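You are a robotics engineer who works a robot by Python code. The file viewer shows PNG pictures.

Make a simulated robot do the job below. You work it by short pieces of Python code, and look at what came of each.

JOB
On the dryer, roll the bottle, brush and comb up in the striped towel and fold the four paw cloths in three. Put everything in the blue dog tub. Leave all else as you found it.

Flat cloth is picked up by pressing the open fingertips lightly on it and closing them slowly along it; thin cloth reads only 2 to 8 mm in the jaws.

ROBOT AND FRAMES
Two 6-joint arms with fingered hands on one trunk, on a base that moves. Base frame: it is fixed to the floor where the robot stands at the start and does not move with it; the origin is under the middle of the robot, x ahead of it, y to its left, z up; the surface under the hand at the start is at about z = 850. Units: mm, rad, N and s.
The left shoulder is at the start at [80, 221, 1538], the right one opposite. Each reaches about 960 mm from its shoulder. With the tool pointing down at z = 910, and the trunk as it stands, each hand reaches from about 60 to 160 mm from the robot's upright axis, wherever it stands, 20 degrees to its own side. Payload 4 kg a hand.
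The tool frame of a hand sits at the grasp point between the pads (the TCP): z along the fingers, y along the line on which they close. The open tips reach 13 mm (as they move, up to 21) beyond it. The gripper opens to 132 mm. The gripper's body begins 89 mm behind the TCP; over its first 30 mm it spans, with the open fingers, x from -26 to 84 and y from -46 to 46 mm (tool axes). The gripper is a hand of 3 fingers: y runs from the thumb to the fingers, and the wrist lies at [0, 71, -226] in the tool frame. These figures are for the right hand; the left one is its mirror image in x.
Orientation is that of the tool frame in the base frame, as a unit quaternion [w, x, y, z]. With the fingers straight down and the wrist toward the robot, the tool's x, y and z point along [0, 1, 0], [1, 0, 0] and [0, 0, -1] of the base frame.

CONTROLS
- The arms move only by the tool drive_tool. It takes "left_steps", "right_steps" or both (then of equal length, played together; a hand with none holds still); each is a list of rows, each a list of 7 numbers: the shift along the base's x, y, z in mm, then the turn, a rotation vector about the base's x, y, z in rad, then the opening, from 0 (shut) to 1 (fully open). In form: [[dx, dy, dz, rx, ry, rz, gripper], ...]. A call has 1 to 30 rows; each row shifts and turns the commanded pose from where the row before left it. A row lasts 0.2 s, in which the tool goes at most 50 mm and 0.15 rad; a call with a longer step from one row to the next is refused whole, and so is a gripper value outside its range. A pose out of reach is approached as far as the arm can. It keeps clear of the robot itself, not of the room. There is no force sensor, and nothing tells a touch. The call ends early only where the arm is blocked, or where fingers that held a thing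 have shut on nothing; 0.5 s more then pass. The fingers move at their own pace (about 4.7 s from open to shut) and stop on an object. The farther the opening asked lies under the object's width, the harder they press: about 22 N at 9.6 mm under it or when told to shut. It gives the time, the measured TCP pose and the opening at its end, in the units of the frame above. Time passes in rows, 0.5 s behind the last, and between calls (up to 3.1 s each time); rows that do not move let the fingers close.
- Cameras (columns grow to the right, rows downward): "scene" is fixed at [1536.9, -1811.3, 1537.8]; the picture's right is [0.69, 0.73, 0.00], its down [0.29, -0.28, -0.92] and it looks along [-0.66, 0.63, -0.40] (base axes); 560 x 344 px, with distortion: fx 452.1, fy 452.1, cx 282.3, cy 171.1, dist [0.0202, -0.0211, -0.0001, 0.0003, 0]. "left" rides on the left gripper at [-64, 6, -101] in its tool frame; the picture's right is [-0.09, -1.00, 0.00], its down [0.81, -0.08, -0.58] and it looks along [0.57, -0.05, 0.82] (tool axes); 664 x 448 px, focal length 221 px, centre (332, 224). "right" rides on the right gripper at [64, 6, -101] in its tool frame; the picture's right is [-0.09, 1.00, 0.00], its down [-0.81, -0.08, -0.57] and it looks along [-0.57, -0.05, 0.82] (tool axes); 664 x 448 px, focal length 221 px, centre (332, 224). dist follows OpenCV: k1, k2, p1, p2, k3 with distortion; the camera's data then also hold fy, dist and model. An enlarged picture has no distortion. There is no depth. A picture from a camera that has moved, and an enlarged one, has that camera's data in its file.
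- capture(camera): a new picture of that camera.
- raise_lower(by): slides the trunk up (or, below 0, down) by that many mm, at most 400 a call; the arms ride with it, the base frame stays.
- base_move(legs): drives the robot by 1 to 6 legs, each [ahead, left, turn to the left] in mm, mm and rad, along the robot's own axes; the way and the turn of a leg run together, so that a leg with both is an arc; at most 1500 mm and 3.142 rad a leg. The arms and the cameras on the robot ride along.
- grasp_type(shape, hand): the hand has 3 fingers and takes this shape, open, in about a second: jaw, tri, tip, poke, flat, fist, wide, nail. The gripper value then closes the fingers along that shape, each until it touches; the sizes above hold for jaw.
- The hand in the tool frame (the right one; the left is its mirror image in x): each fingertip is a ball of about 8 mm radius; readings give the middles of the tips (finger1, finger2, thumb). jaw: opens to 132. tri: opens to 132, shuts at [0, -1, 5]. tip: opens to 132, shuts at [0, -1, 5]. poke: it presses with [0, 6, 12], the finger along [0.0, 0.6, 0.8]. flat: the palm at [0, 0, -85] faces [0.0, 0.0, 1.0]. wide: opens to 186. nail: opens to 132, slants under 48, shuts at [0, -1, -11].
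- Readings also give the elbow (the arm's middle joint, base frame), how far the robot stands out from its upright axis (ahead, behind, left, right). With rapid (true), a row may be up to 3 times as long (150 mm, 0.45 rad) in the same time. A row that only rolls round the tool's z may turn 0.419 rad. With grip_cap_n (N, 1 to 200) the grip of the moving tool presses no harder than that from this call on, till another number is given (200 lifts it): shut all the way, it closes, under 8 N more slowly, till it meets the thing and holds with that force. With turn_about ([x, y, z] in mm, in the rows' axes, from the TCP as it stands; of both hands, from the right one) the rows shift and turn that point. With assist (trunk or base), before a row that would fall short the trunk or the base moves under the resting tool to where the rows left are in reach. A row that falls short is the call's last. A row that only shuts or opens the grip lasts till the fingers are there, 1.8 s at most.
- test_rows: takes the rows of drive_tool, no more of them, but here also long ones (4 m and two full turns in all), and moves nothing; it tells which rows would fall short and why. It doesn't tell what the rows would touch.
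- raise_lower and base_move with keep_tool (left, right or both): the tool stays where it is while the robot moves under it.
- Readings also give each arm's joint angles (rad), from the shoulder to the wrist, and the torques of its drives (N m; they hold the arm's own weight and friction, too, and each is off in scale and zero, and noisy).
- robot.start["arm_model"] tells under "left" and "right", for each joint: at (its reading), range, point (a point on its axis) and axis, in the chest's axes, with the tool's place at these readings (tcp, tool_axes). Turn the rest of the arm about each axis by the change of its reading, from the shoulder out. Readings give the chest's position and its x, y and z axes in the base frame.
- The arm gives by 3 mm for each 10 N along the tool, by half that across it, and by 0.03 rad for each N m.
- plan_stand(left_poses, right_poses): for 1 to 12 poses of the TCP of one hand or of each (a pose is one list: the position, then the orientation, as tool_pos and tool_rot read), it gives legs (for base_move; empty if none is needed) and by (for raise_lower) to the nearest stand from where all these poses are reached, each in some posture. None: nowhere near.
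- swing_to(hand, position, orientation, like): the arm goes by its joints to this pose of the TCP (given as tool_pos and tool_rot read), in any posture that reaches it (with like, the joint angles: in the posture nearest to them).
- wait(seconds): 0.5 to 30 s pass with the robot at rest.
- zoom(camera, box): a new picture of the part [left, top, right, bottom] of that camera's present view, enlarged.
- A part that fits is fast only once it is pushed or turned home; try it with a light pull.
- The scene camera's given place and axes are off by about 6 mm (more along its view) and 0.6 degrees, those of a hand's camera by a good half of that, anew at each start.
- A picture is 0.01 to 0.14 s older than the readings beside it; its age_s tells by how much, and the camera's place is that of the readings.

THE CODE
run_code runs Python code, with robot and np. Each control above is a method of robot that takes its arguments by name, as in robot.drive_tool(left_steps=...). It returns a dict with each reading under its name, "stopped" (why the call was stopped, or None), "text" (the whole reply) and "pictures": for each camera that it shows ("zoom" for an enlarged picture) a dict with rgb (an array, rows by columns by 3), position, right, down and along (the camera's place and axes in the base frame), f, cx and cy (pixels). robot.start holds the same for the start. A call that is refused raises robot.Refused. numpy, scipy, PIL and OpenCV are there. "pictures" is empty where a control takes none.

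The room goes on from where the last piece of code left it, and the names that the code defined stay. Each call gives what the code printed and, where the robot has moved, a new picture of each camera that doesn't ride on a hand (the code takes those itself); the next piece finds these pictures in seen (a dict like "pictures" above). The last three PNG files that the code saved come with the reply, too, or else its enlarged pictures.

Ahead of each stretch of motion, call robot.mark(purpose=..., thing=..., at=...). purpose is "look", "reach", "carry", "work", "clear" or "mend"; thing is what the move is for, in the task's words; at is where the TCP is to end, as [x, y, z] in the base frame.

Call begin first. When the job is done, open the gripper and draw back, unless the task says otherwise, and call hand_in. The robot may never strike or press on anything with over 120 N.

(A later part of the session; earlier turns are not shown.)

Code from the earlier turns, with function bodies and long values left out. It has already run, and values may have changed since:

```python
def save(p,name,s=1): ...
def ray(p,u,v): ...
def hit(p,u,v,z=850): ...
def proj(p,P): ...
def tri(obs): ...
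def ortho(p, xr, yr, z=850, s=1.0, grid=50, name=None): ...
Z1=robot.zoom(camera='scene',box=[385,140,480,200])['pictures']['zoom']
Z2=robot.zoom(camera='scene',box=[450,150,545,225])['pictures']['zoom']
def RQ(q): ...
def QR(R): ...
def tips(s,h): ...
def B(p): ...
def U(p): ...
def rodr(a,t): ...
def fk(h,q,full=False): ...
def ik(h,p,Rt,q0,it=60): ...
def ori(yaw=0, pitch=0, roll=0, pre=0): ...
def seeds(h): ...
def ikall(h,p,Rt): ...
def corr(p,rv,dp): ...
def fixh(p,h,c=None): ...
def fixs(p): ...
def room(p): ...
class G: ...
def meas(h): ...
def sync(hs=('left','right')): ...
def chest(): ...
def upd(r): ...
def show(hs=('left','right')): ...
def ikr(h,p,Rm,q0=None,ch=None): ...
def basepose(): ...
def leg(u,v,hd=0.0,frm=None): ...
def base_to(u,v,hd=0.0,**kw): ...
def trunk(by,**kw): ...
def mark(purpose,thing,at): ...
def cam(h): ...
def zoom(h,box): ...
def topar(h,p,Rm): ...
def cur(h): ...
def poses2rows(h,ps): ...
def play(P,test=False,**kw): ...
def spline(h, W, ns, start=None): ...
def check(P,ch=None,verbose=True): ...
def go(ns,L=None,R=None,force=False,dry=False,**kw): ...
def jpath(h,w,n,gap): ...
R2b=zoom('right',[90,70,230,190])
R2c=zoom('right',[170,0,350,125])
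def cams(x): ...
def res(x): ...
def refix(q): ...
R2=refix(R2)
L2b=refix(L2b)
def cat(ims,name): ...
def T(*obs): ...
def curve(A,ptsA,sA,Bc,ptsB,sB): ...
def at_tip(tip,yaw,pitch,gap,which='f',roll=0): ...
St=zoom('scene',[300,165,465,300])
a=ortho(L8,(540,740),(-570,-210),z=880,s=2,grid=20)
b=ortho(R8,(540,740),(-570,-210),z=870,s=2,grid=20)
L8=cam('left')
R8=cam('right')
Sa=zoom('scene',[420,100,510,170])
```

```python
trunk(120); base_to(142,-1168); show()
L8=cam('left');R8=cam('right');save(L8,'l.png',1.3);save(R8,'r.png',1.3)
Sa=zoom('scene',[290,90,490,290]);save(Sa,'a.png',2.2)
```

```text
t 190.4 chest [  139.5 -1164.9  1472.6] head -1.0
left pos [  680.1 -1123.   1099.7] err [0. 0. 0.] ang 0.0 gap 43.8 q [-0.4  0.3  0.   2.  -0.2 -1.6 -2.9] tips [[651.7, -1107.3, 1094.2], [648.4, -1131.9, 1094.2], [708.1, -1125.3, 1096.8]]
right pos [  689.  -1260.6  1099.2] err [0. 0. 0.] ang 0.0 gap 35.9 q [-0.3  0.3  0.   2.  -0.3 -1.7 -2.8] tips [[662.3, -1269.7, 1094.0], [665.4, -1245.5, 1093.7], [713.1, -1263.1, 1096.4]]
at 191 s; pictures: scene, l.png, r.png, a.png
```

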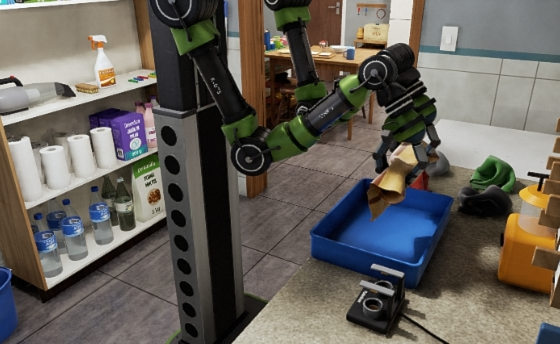

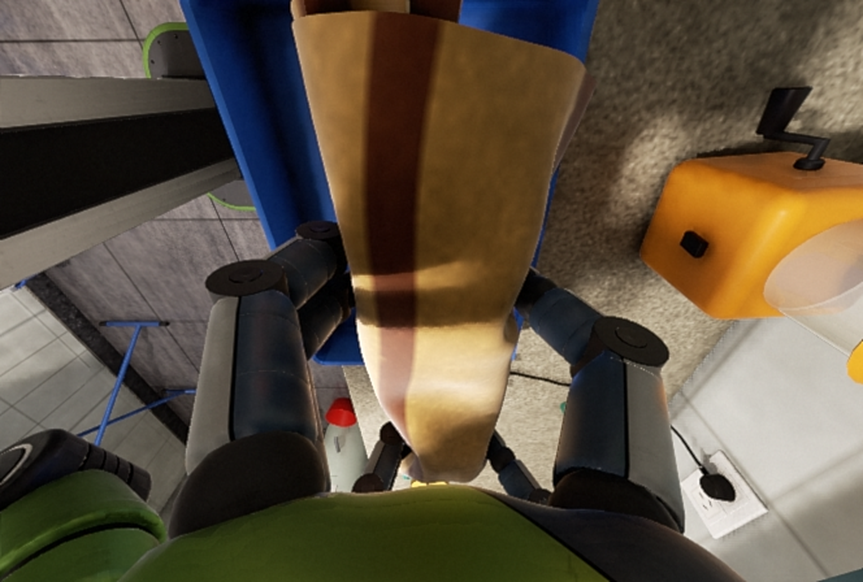

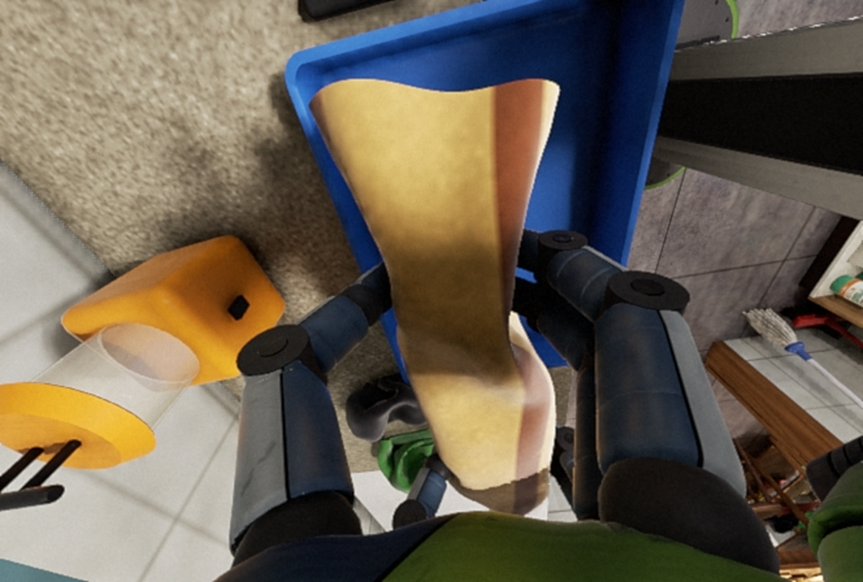

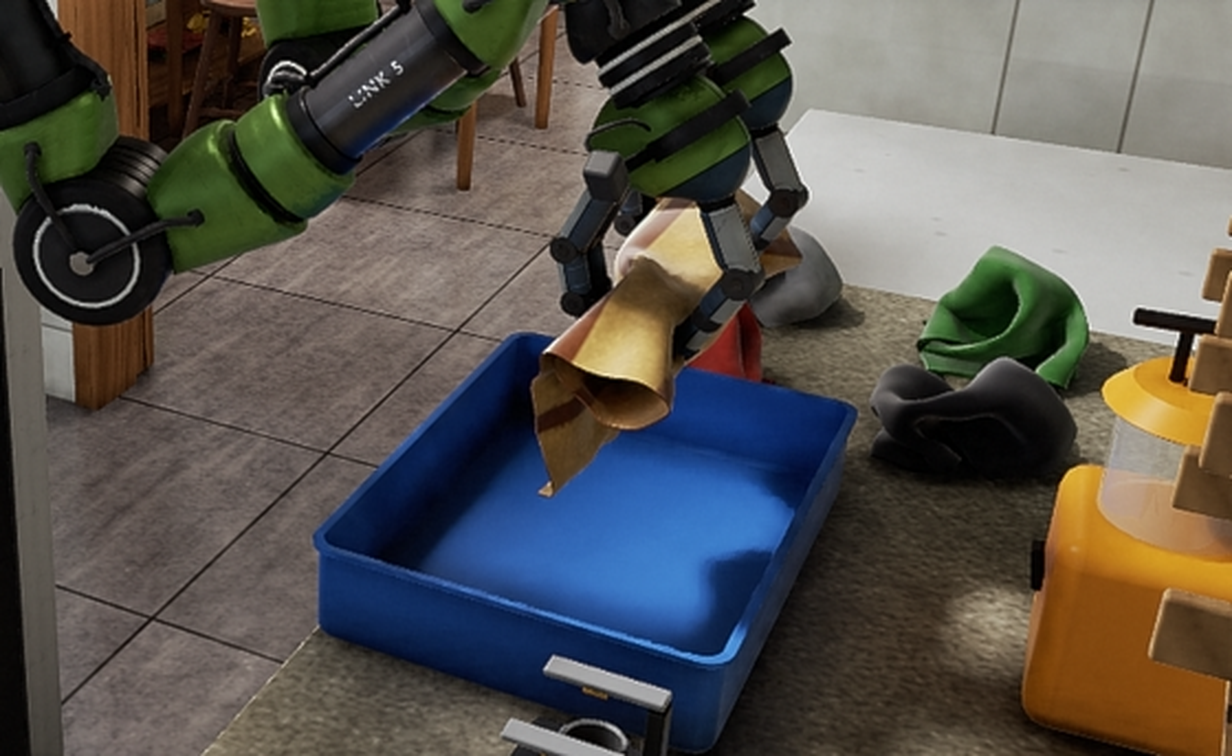

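```python
print(hit(R8,283/1.3,60/1.3,950),hit(R8,400/1.3,20/1.3,950),hit(R8,660/1.3,120/1.3,950),hit(L8,312/1.3,362/1.3,950),hit(L8,215/1.3,100/1.3,950),hit(L8,590/1.3,40/1.3,950))
cl=cur('left');cr=cur('right'); d=cr-cl; print(cl,cr)
def pair(u,z,p,v=-1118): return [u,v,z,None,p],[u+d[0],v+d[1],z-1,None,p]
W=[pair(728,1020,0),pair(672,950,-8),pair(612,919,-10),pair(586,908,-10)]
go([6,6,5,3],L=[w[0] for w in W],R=[w[1] for w in W]); show()
L8=cam('left');R8=cam('right');save(L8,'l.png',1.3);save(R8,'r.png',1.3)
Sa=zoom('scene',[300,140,460,290]);save(Sa,'a.png',2.2)
```

```text
[  776.9 -1361.2   950. ] [  693.1 -1364.9   950. ] [  513.  -1271.5   950. ] [  512.6 -1356.1   950. ] [  513.5 -1065.2   950. ] [  780.7 -1033.8   950. ]
[  680.1 -1123.   1099.7  -185.9    -0.1    -0.2    32. ] [  689.  -1260.6  1099.2   174.1    -0.4     0.     28. ]
t 198.8 chest [  138.3 -1163.5  1472.7] head -1.0
left pos [  586.7 -1117.1   909.4] err [0.7 0.9 1.4] ang 0.4 gap 43.3 q [-0.4 -0.   0.   1.8 -0.2 -1.3 -2.8] tips [[557.8, -1101.2, 908.7], [555.3, -1125.7, 908.1], [614.3, -1120.0, 901.2]]
right pos [  596.  -1254.2   909.7] err [1.1 1.4 2.7] ang 0.2 gap 36.3 q [-0.4 -0.   0.   1.8 -0.3 -1.4 -2.7] tips [[567.4, -1263.8, 909.2], [571.8, -1239.1, 908.1], [620.4, -1256.6, 902.5]]
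at 200 s; pictures: scene, l.png, r.png, a.png
```

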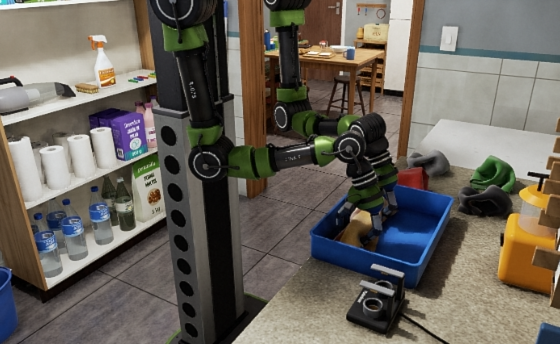

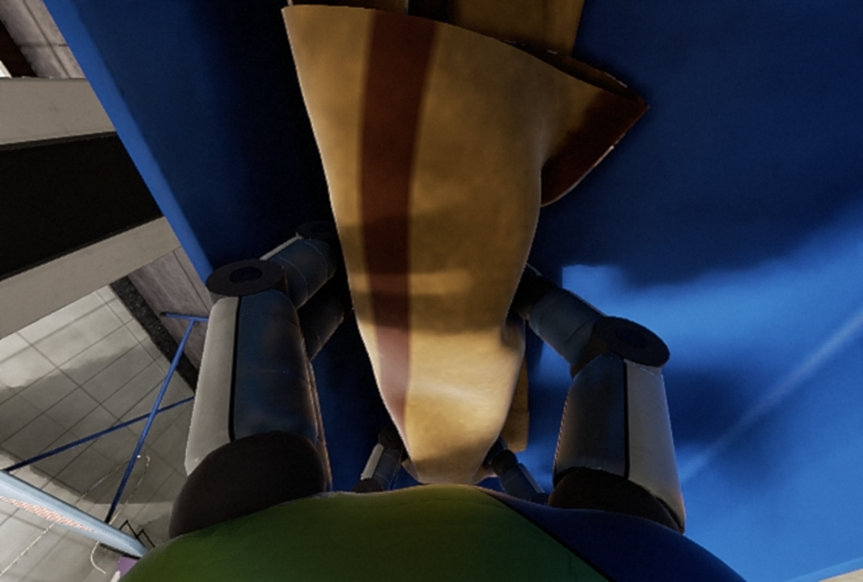

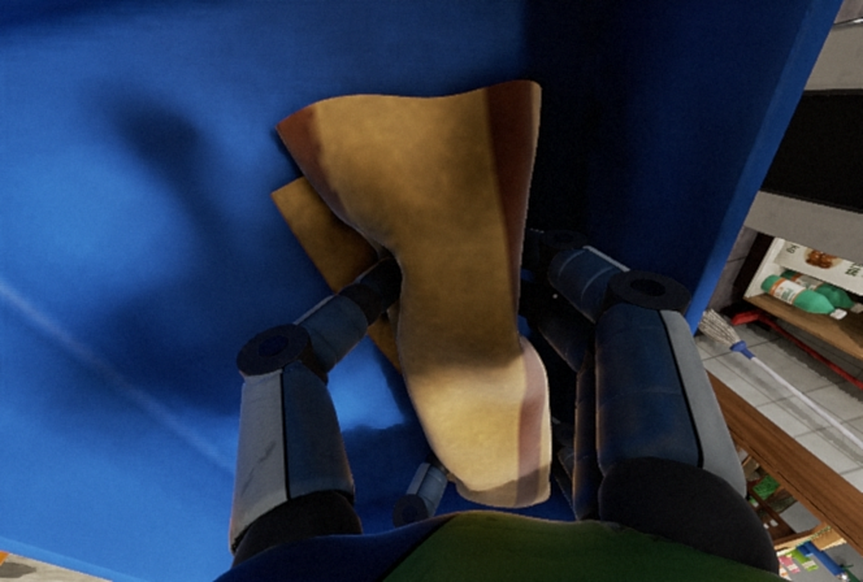

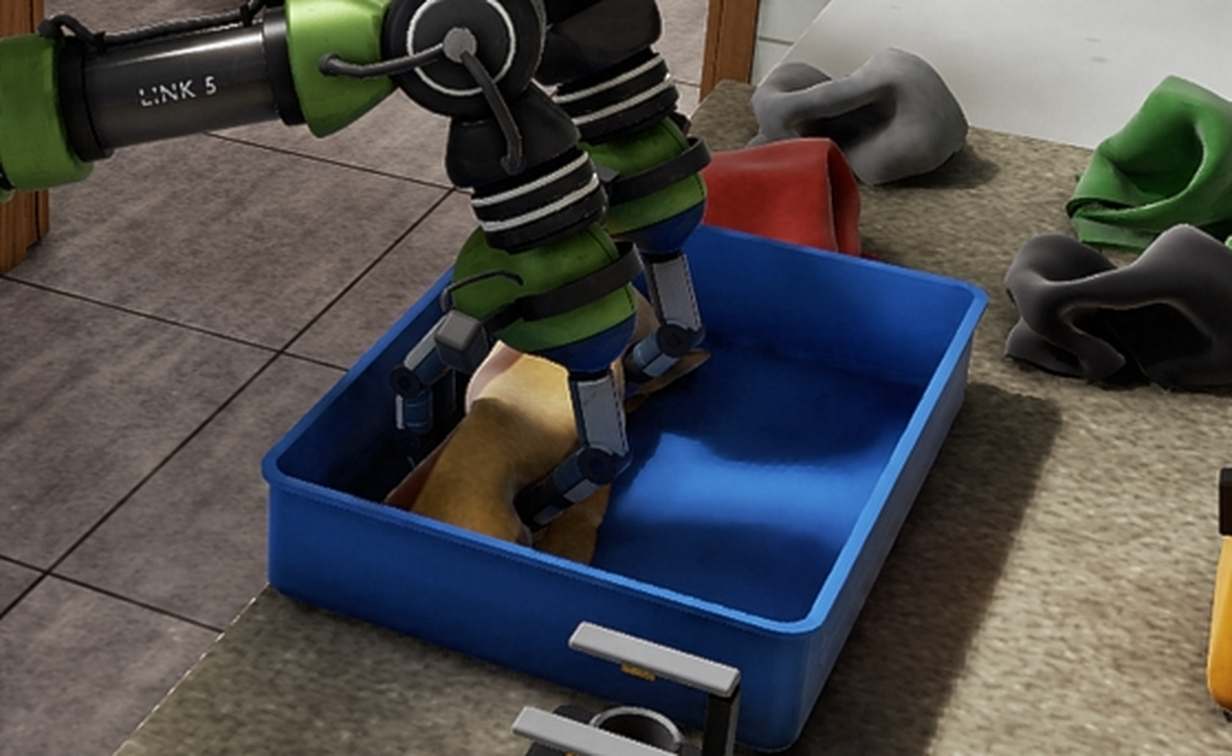

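```python
mark('clear','striped towel roll',(620,-1080,1080))
go([7,4,6],L=[[593,-1118,910,None,-8,0,78],[596,-1118,965,None,-5,0,80],[640,-1040,1085,-180,0,0,70]],R=[[601,-1255,910,None,-8,0,72],[604,-1255,965,None,-5,0,76],[660,-1200,1085,178,0,0,70]],grip_cap_n=200); show()
L8=cam('left');R8=cam('right');save(L8,'l.png',1.5);save(R8,'r.png',1.5)
Sa=zoom('scene',[300,165,460,290]);save(Sa,'a.png',2.2)
```

```text
t 203.8 chest [  138.8 -1163.2  1472.6] head -1.0
left pos [  640.2 -1038.7  1085.5] err [0.2 1.3 0.5] ang 0.4 gap 70.4 q [-0.2  0.1  0.   2.2 -0.2 -1.6 -3. ] tips [[597.0, -1026.2, 1078.9], [597.2, -1050.4, 1079.7], [684.3, -1039.7, 1082.3]]
right pos [  659.4 -1198.6  1085.4] err [-0.6  1.4  0.4] ang 0.4 gap 70.2 q [-0.5  0.3  0.   2.  -0.3 -1.6 -2.8] tips [[615.0, -1209.1, 1080.0], [615.7, -1184.2, 1080.5], [703.4, -1199.6, 1081.5]]
at 204 s; pictures: scene, l.png, r.png, a.png
```

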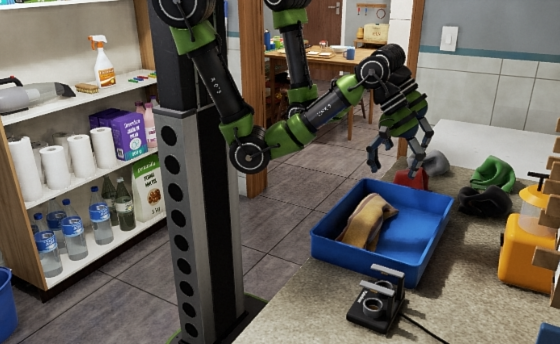

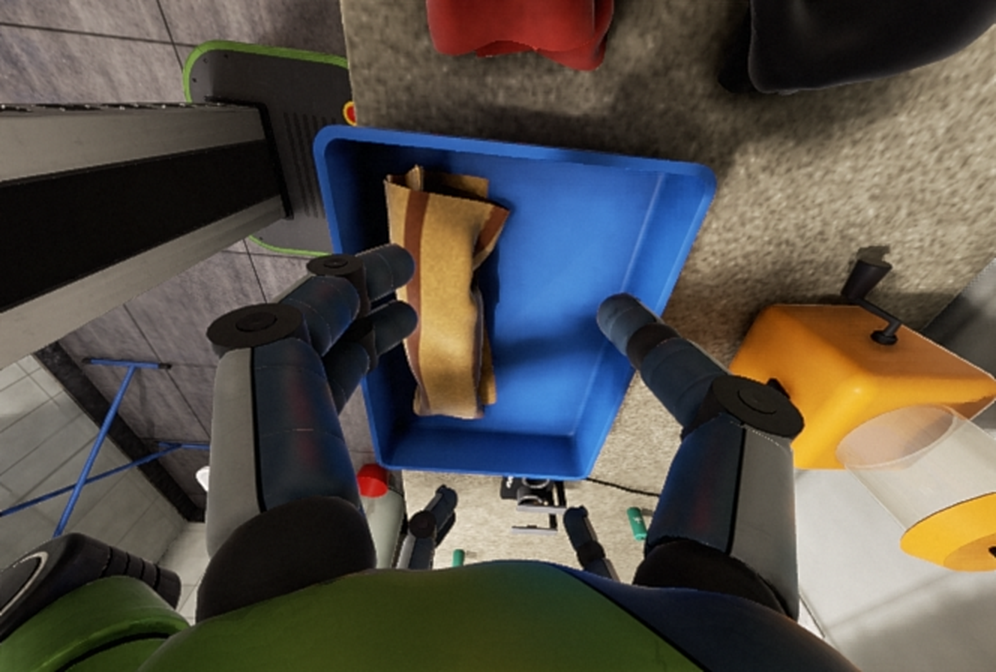

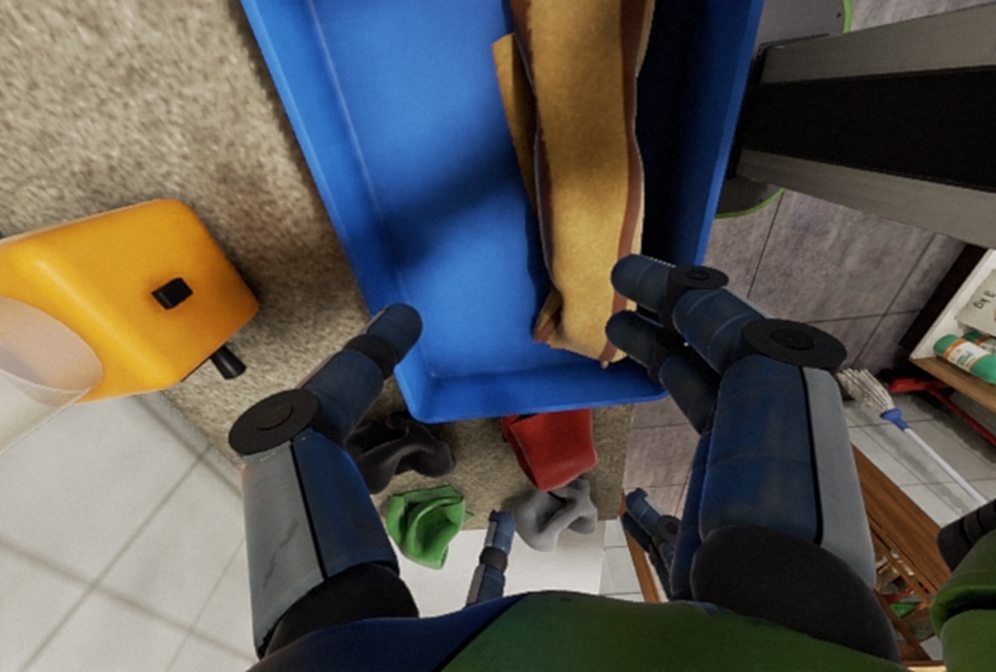

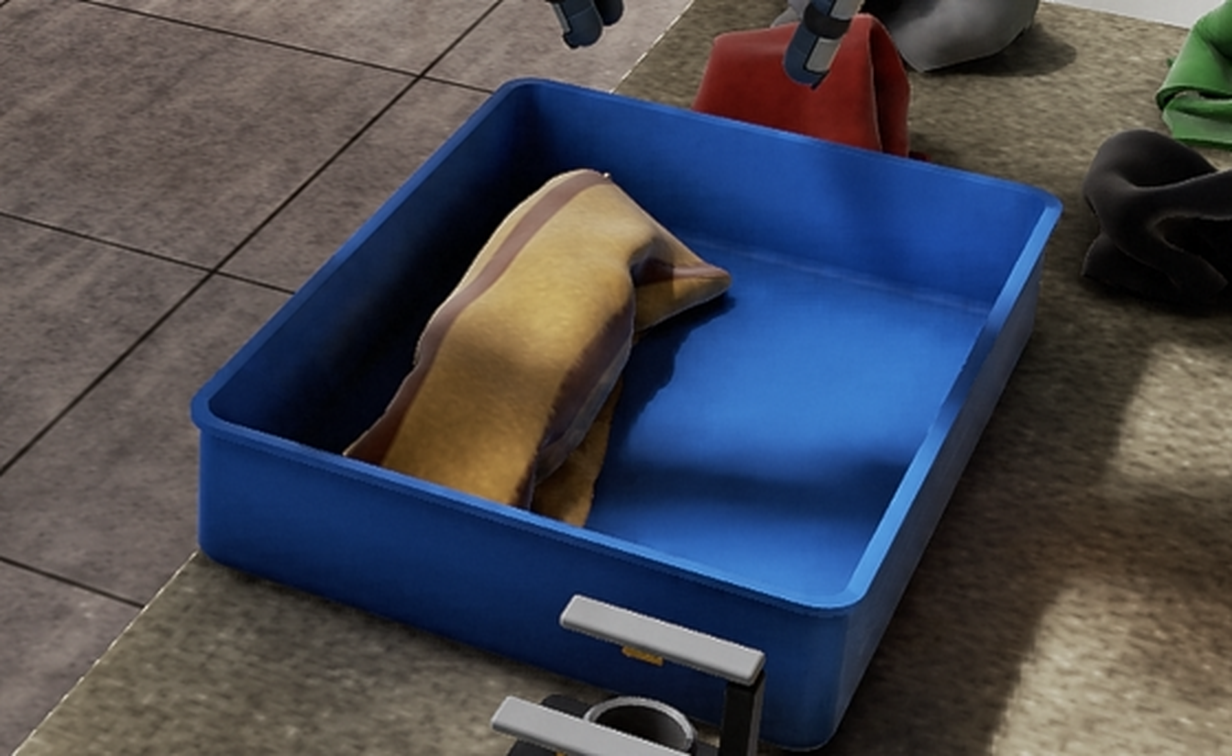

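```python
La=zoom('left',[230,90,370,200]);save(La,'l.png',1.6)
Ra=zoom('right',[225,265,410,390]);save(Ra,'r.png',2)
Lb=zoom('left',[270,0,450,80]);save(Lb,'a.png',1.6)
```

```text
at 204 s; pictures: l.png, r.png, a.png
```

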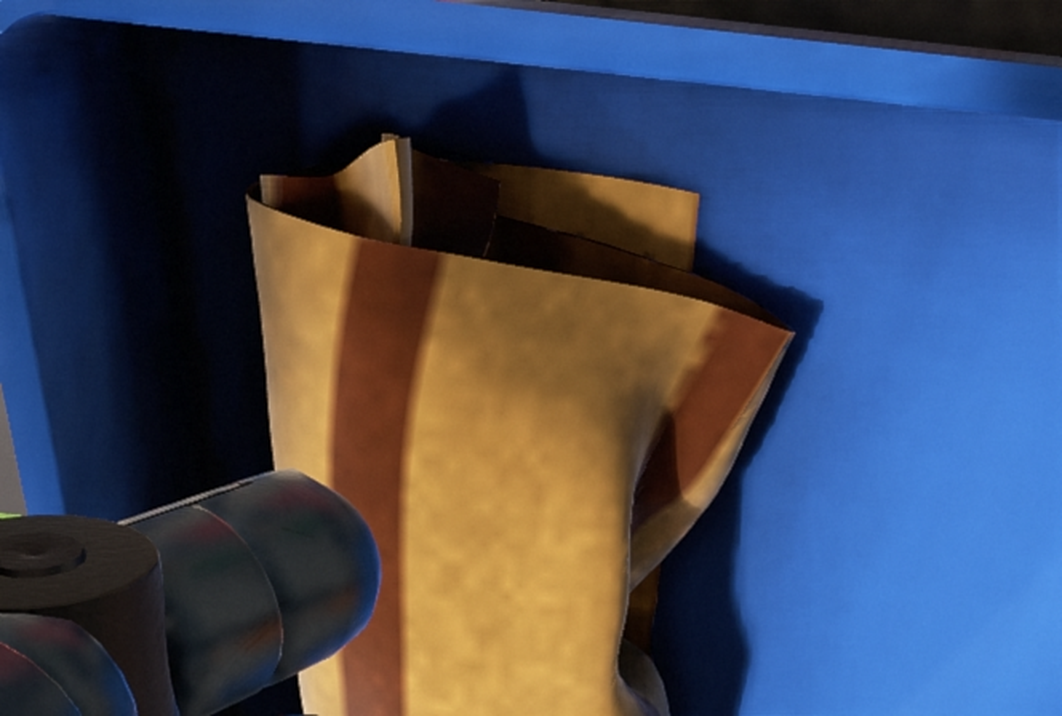

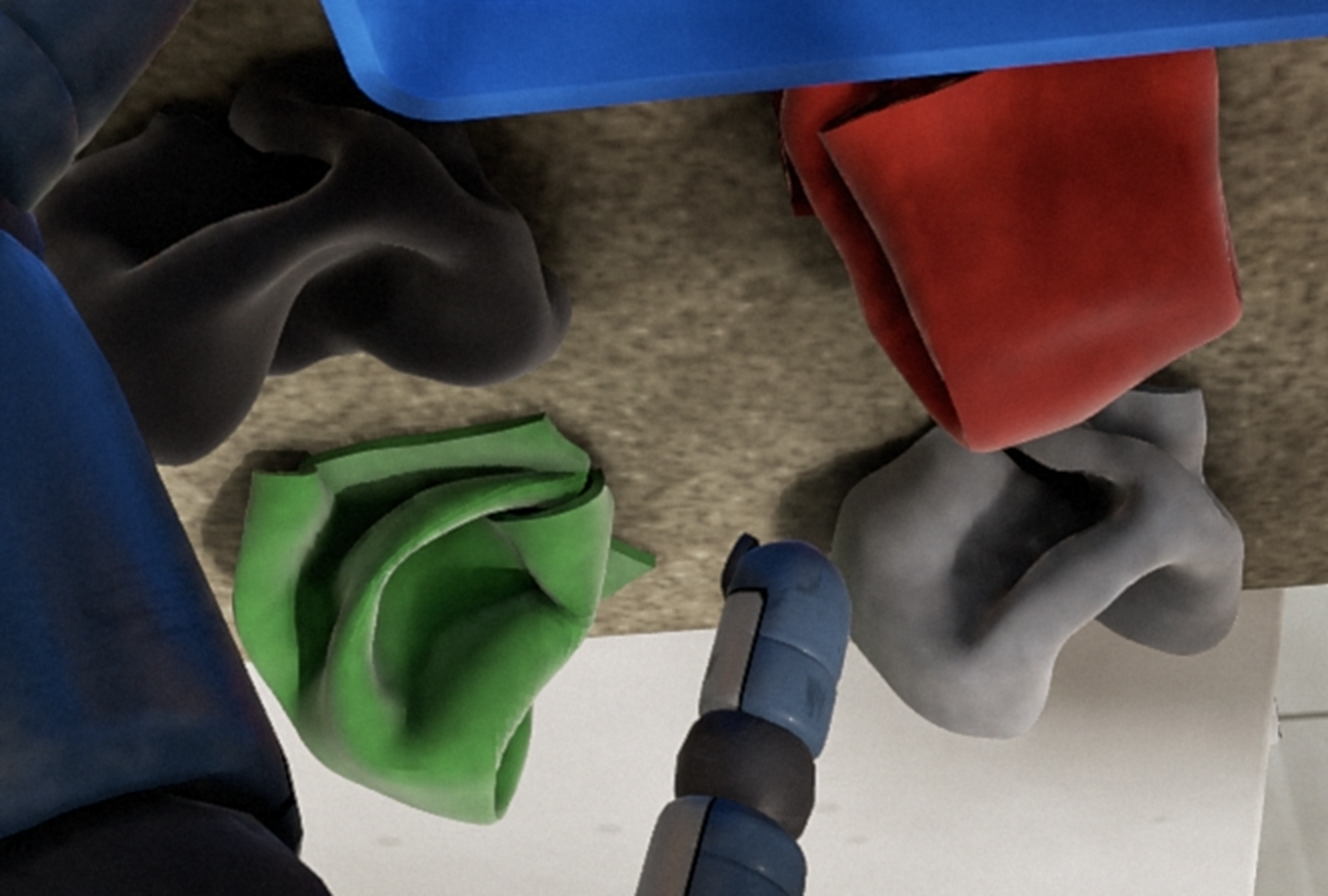

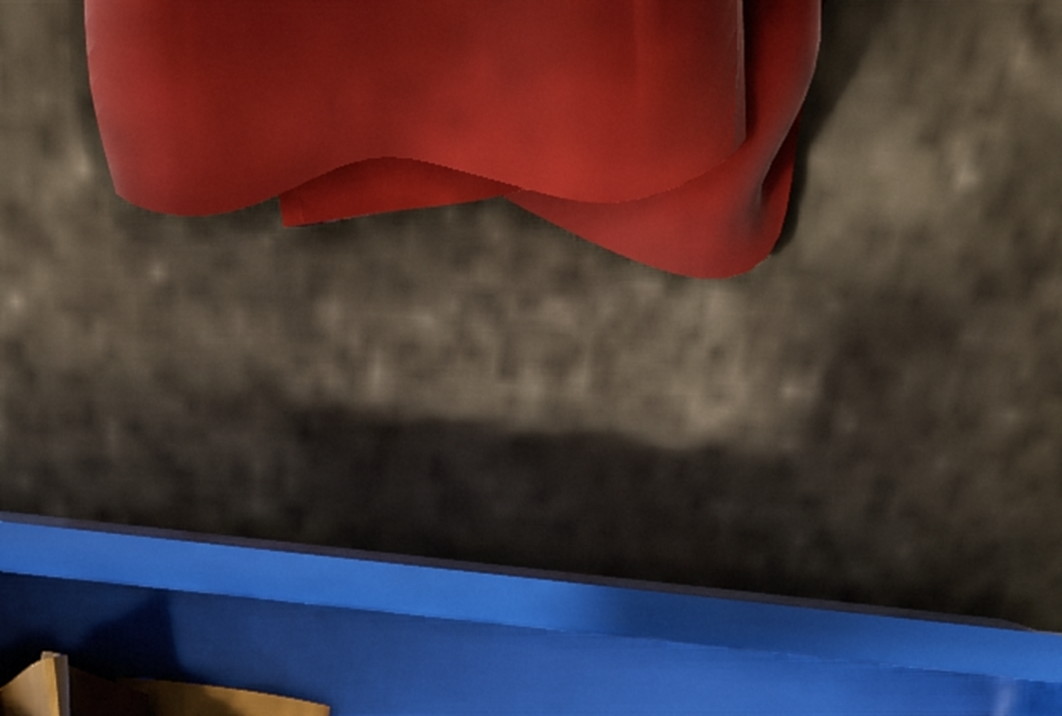

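```python
Z1r=room(fixs(Z1)); Z2r=room(fixs(Z2)); R2b=refix(R2b); R2c=refix(R2c)
Rh=Ra; Lh=Lb
print('green A',T((R2b,820,367,1.6),(Rh,655,563,2)))
print('green B',T((R2b,433,78,1.6),(Rh,545,415,2)),T((Z2r,332,350,2),(Rh,545,415,2)))
print('green C',T((Z2r,670,392,2),(Rh,252,473,2)))
print('red corner',T((Lh,742,145,1.6),(Rh,822,133,2)))
print('red top',T((Z1r,445,318,2),(Rh,972,448,2)),T((Z1r,150,355,2),(Rh,1240,318,2)))
print('gray',hit(Rh,1200/2,392/2,883),hit(Z1r,540/2,424/2,882),T((R2c,482,650,1.6),(L2b,415,718,2)),T((R2c,787,412,1.6),(L2b,205,716,2)))
print('dark',hit(Z2r,195/2,555/2,884),hit(Z2r,490/2,618/2,882),T((Z2r,413,566,2),(Rh,235,130,2)))
```

```text
green A [ 779.7 -666.4  883.2    0.1]
green B [ 800.2 -769.8  883.8    0.7] [ 799.7 -769.8  884.     0.5]
green C [ 905.1 -759.3  889.7    0.2]
red corner [ 685.3 -937.   914.2    0.6]
red top [ 656.7 -861.1  959.8    0.5] [ 582.6 -878.7  939.7    0.2]
gray [ 577.5 -750.8  883. ] [ 663.5 -744.4  882. ] [ 696.8 -642.2  884.1    0.3] [ 578.4 -633.3  895.7    7.8]
dark [ 787.7 -941.3  884. ] [ 873.9 -933.9  882. ] [ 849.8 -937.7  895.1    0.5]
at 204 s; pictures: none, as the robot has not moved
```

```python
a=ortho(R2b,(740,940),(-820,-620),z=883,s=3.5,grid=20); b=ortho(R2,(500,1000),(-1000,-560),z=883,s=1.4,grid=50); cat([a,b],'a.png')
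```

```text
at 204 s; pictures: a.png
```

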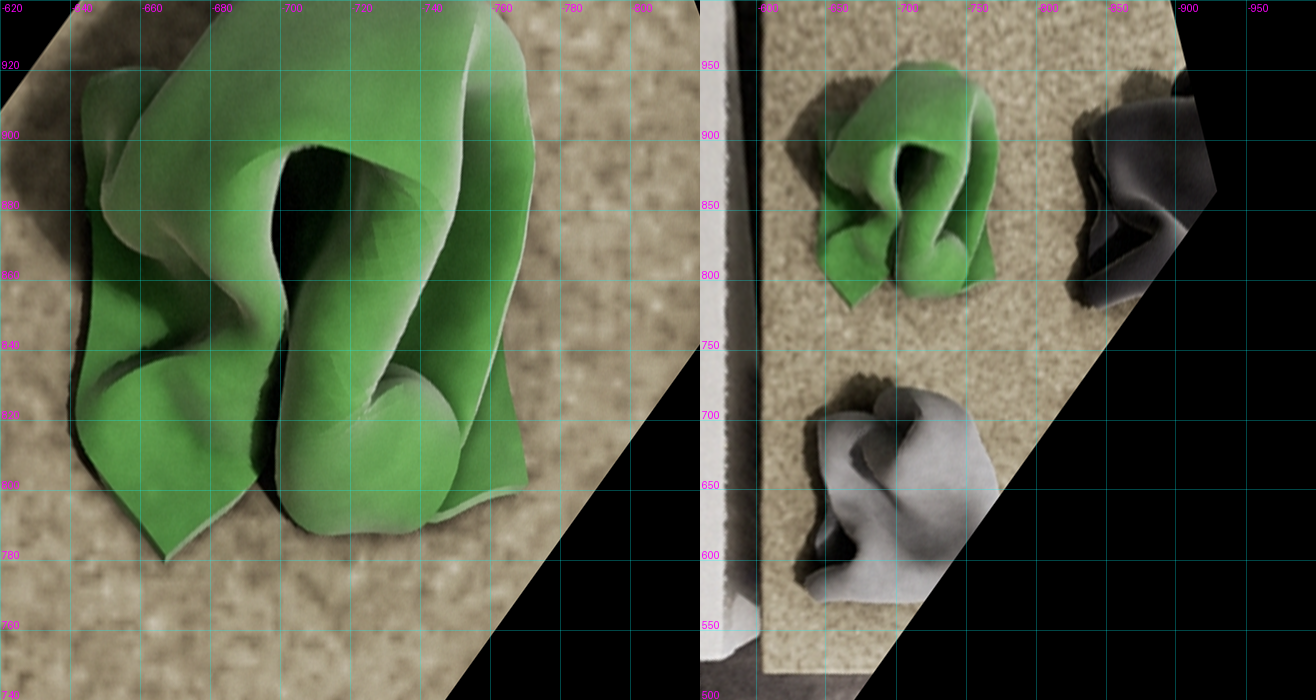

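```python
mark('reach','green paw cloth',(802,-666,893))
base_to(138,-400); show()
ch=chest()
for p,o in [((802,-666,893),(165,0)),((802,-666,960),(165,0)),((680,-440,1200),(175,0)),((680,-440,1200),(175,30)),((680,-440,1300),(175,45))]:
    q,e,a=ikr('right',p,ori(*o)); print(p,o,q.round(2).tolist(),round(e,1),round(a,3))
```

```text
t 208.3 chest [ 132.1 -391.9 1472.6] head 1.5
left pos [ 627.5 -245.  1085.1] err [0. 0. 0.] ang 0.0 gap 70.4 q [-0.2  0.1  0.   2.2 -0.2 -1.6 -3. ] tips [[583.8, -234.6, 1078.5], [585.1, -258.7, 1079.2], [671.6, -244.0, 1081.9]]
right pos [ 654.1 -404.1 1085.4] err [0. 0. 0.] ang 0.0 gap 70.2 q [-0.5  0.3  0.   2.  -0.3 -1.6 -2.8] tips [[610.2, -416.4, 1079.9], [609.8, -391.5, 1080.4], [698.2, -403.2, 1081.7]]
(802, -666, 893) (165, 0) [0.1, 0.39, 0.0, 1.23, -0.15, -0.93, -2.91] 0.0 0.0
(802, -666, 960) (165, 0) [0.1, 0.4, 0.0, 1.41, -0.14, -1.12, -2.94] 0.0 0.0
(680, -440, 1200) (175, 0) [-0.39, 0.5, 0.0, 2.06, -0.34, -1.9, -2.85] 0.0 0.0
(680, -440, 1200) (175, 30) [-0.52, 0.18, 0.0, 2.31, -0.57, -1.38, -2.74] 0.0 0.0
(680, -440, 1300) (175, 45) [-0.58, 0.25, 0.0, 2.44, -0.68, -1.3, -2.8] 0.0 0.0
at 208 s; pictures: scene
```

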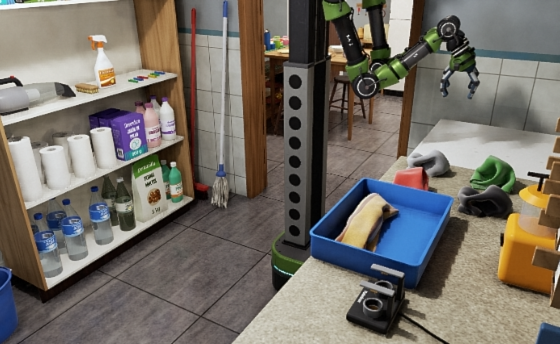

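```python
go([8,5],R=[[765,-650,1030,168,0,0,46],[790,-666,945,168,-2,0,38]]); show(['right'])
R8=cam('right');save(R8,'r.png',1.5)
L8=cam('left'); La=zoom('left',[300,250,520,390]);save(La,'l.png',1.8)
```

```text
t 211.5 chest [ 132.5 -391.2 1472.6] head 1.5
right pos [ 789.8 -665.7  945.2] err [-0.2  0.3  0.2] ang 0.2 gap 37.6 q [ 0.1  0.4  0.   1.4 -0.1 -1.1 -3. ] tips [[760.8, -671.7, 940.8], [765.9, -648.4, 941.9], [817.3, -672.0, 940.7]]
at 211 s; pictures: scene, r.png, l.png
```

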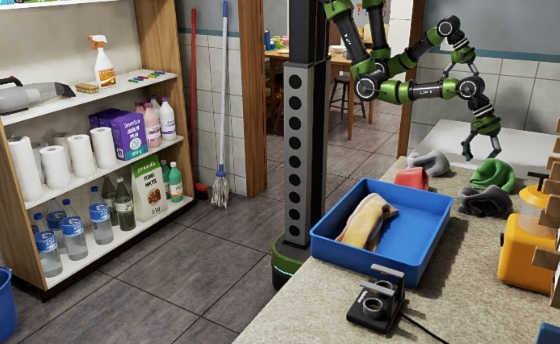

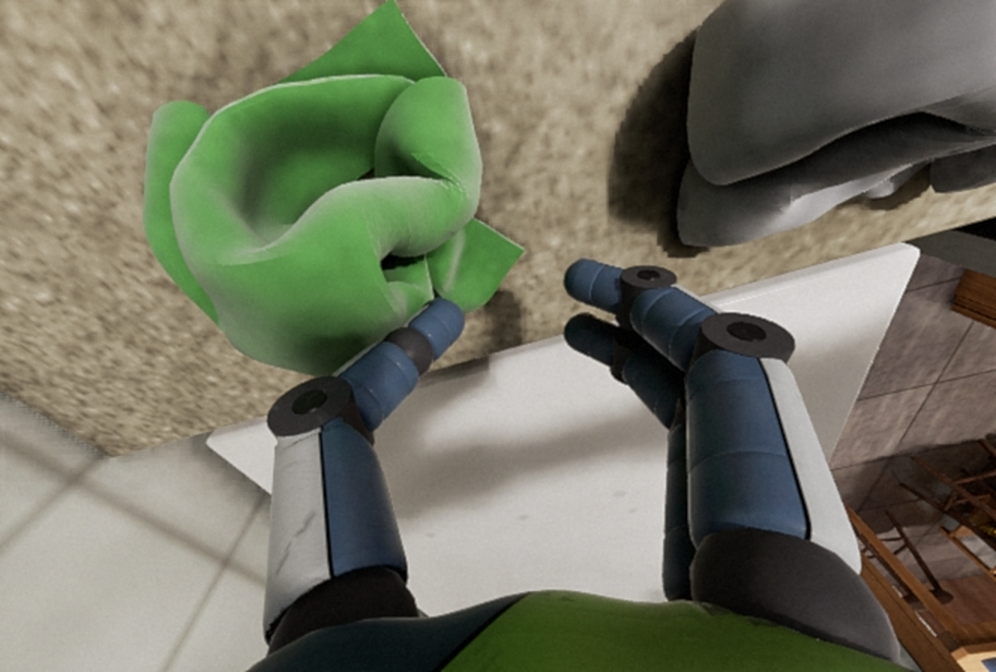

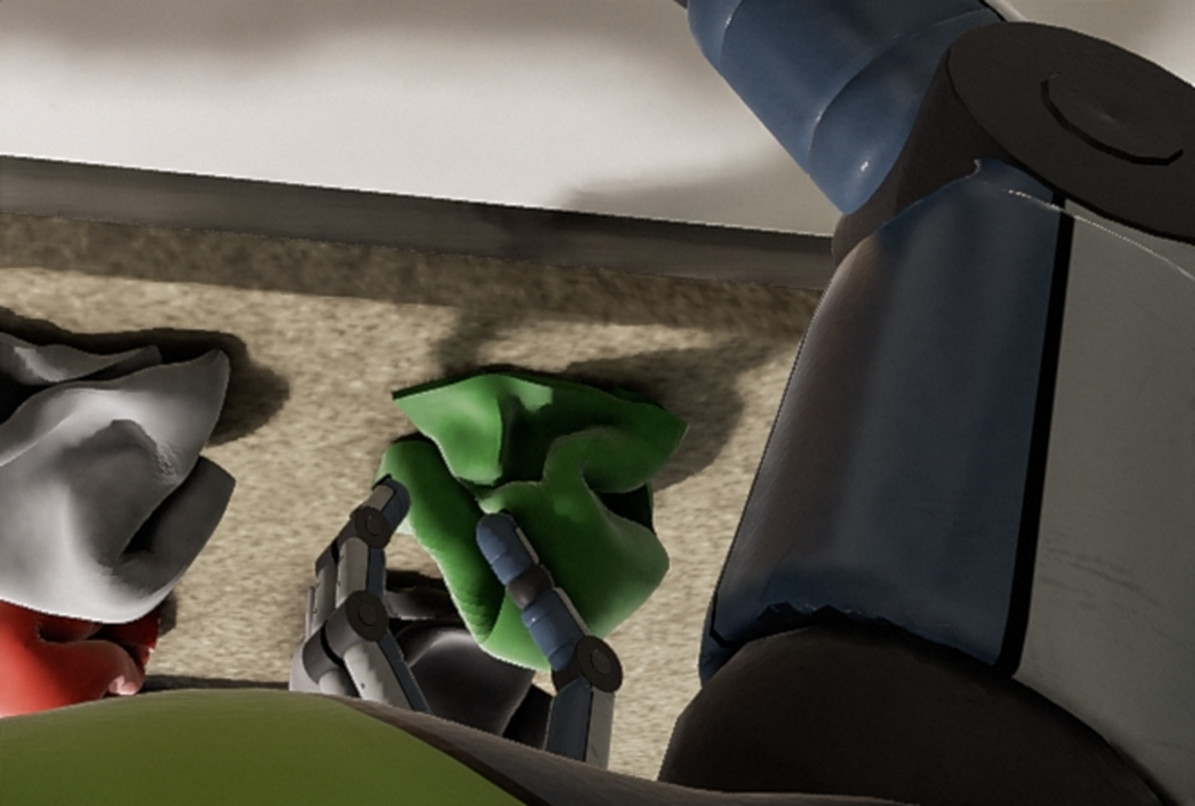

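```python
print(hit(R8,524/1.5,250/1.5,883),T((R8,524,250,1.5),(La,393,395,1.8)))
go([5,1],R=[[802,-668,891,168,0,0,38],[]]); show(['right'])
go([9,2],R=[[810,-669.5,891,168,0,0,0],[]]); show(['right'])
R8=zoom('right',[190,120,470,340]);save(R8,'r.png',1.5)
La=zoom('left',[340,290,460,380]);save(La,'l.png',1.6)
```

```text
[ 779.2 -665.6  883. ] [ 778.8 -665.7  883.     0.4]
t 213.3 chest [ 130.5 -390.7 1472.7] head 1.5
right pos [ 803.1 -667.4  896.6] err [1.1 0.6 5.6] ang 0.7 gap 37.2 q [ 0.1  0.4  0.   1.3 -0.1 -0.9 -3. ] tips [[774.4, -673.4, 890.8], [779.5, -650.2, 892.1], [827.4, -672.6, 894.1]]
t 216.2 chest [ 131.3 -390.7 1472.6] head 1.5
right pos [ 809.9 -668.8  893.2] err [-0.1  0.7  2.2] ang 0.2 gap 10.3 q [ 0.1  0.4  0.   1.2 -0.1 -0.9 -3. ] tips [[798.6, -678.5, 890.8], [804.8, -655.8, 890.6], [816.3, -671.1, 893.1]]
at 216 s; pictures: scene, r.png, l.png
```

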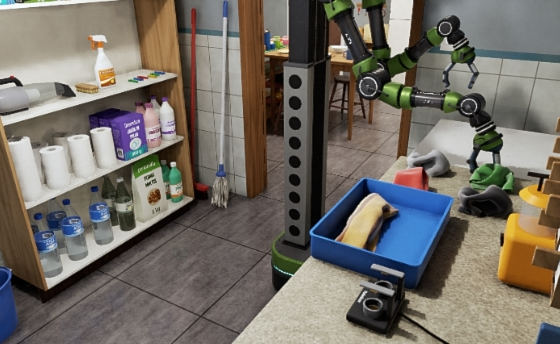

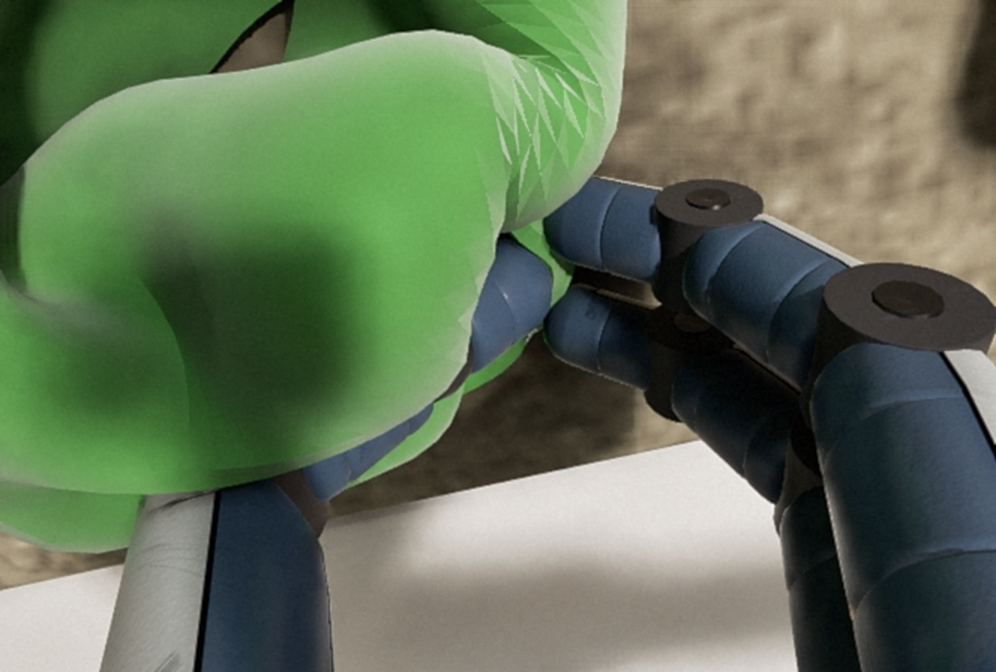

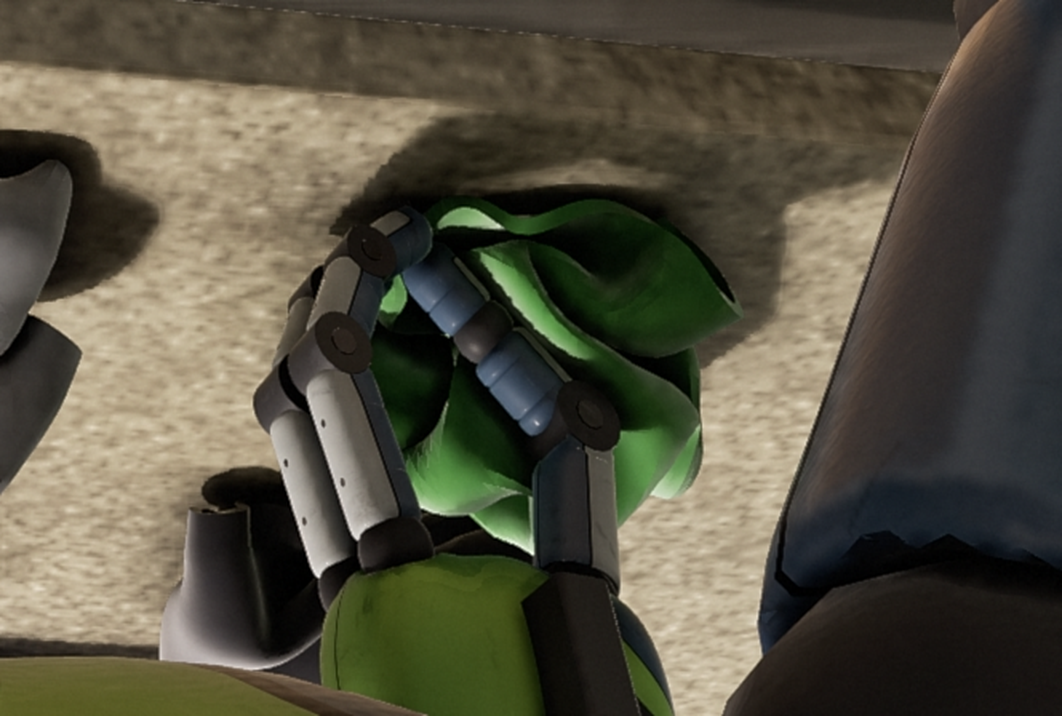

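```python
mark('carry','green paw cloth',(730,-480,1300))
go([5,6,7],R=[[806,-655,1000,168,5],[795,-600,1160,170,25],[740,-480,1305,174,45]]); show(['right'])
L8=cam('left');R8=cam('right');save(L8,'l.png',1.3);save(R8,'r.png',1.3)
Sa=zoom('scene',[400,0,540,180]);save(Sa,'a.png',2.2)
```

```text
t 220.3 chest [ 132.1 -390.5 1472.6] head 1.5
right pos [ 740.5 -479.3 1304.7] err [ 0.5  0.7 -0.3] ang 0.2 gap 8.6 q [-0.4  0.3  0.   2.4 -0.5 -1.2 -2.8] tips [[735.5, -490.2, 1296.4], [738.3, -467.4, 1297.7], [745.2, -480.9, 1309.3]]
at 221 s; pictures: scene, l.png, r.png, a.png
```

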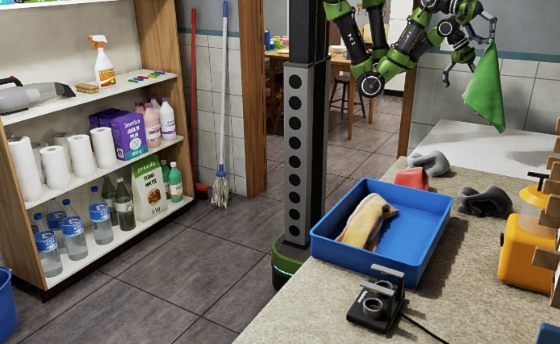

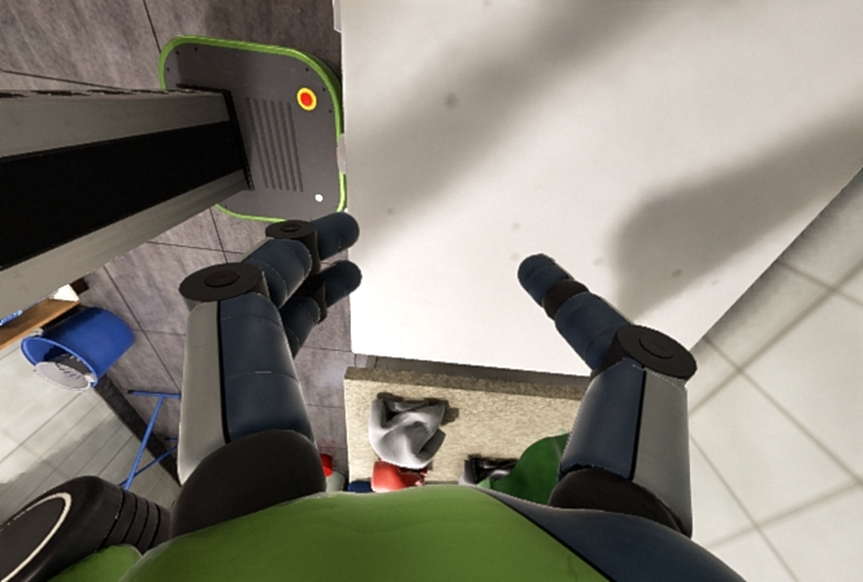

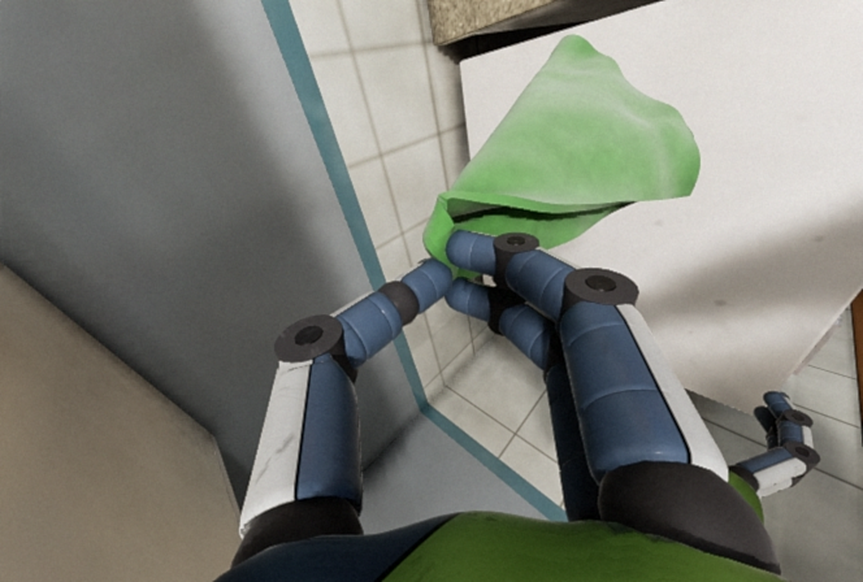

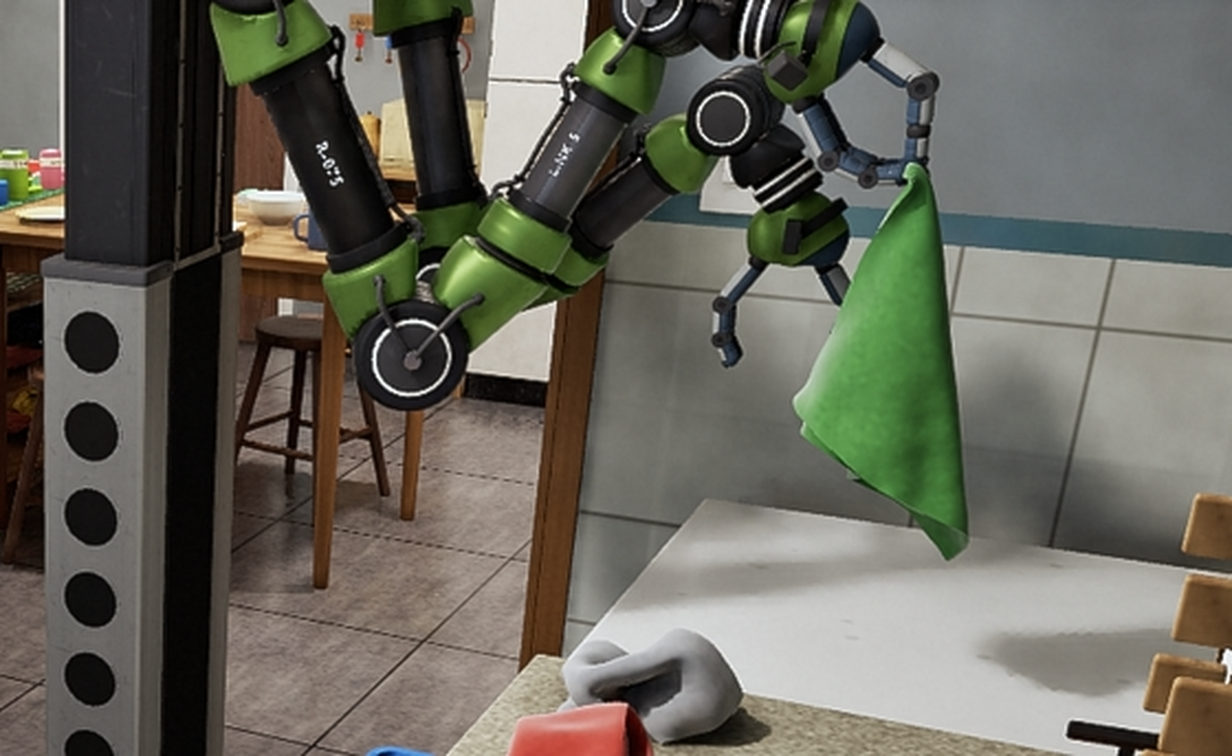

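```python
Ra=zoom('right',[320,15,560,215]);save(Ra,'r.png',1.8)
Sa=zoom('scene',[450,30,520,140]);save(Sa,'a.png',2.4)
```

```text
at 225 s; pictures: r.png, a.png
```

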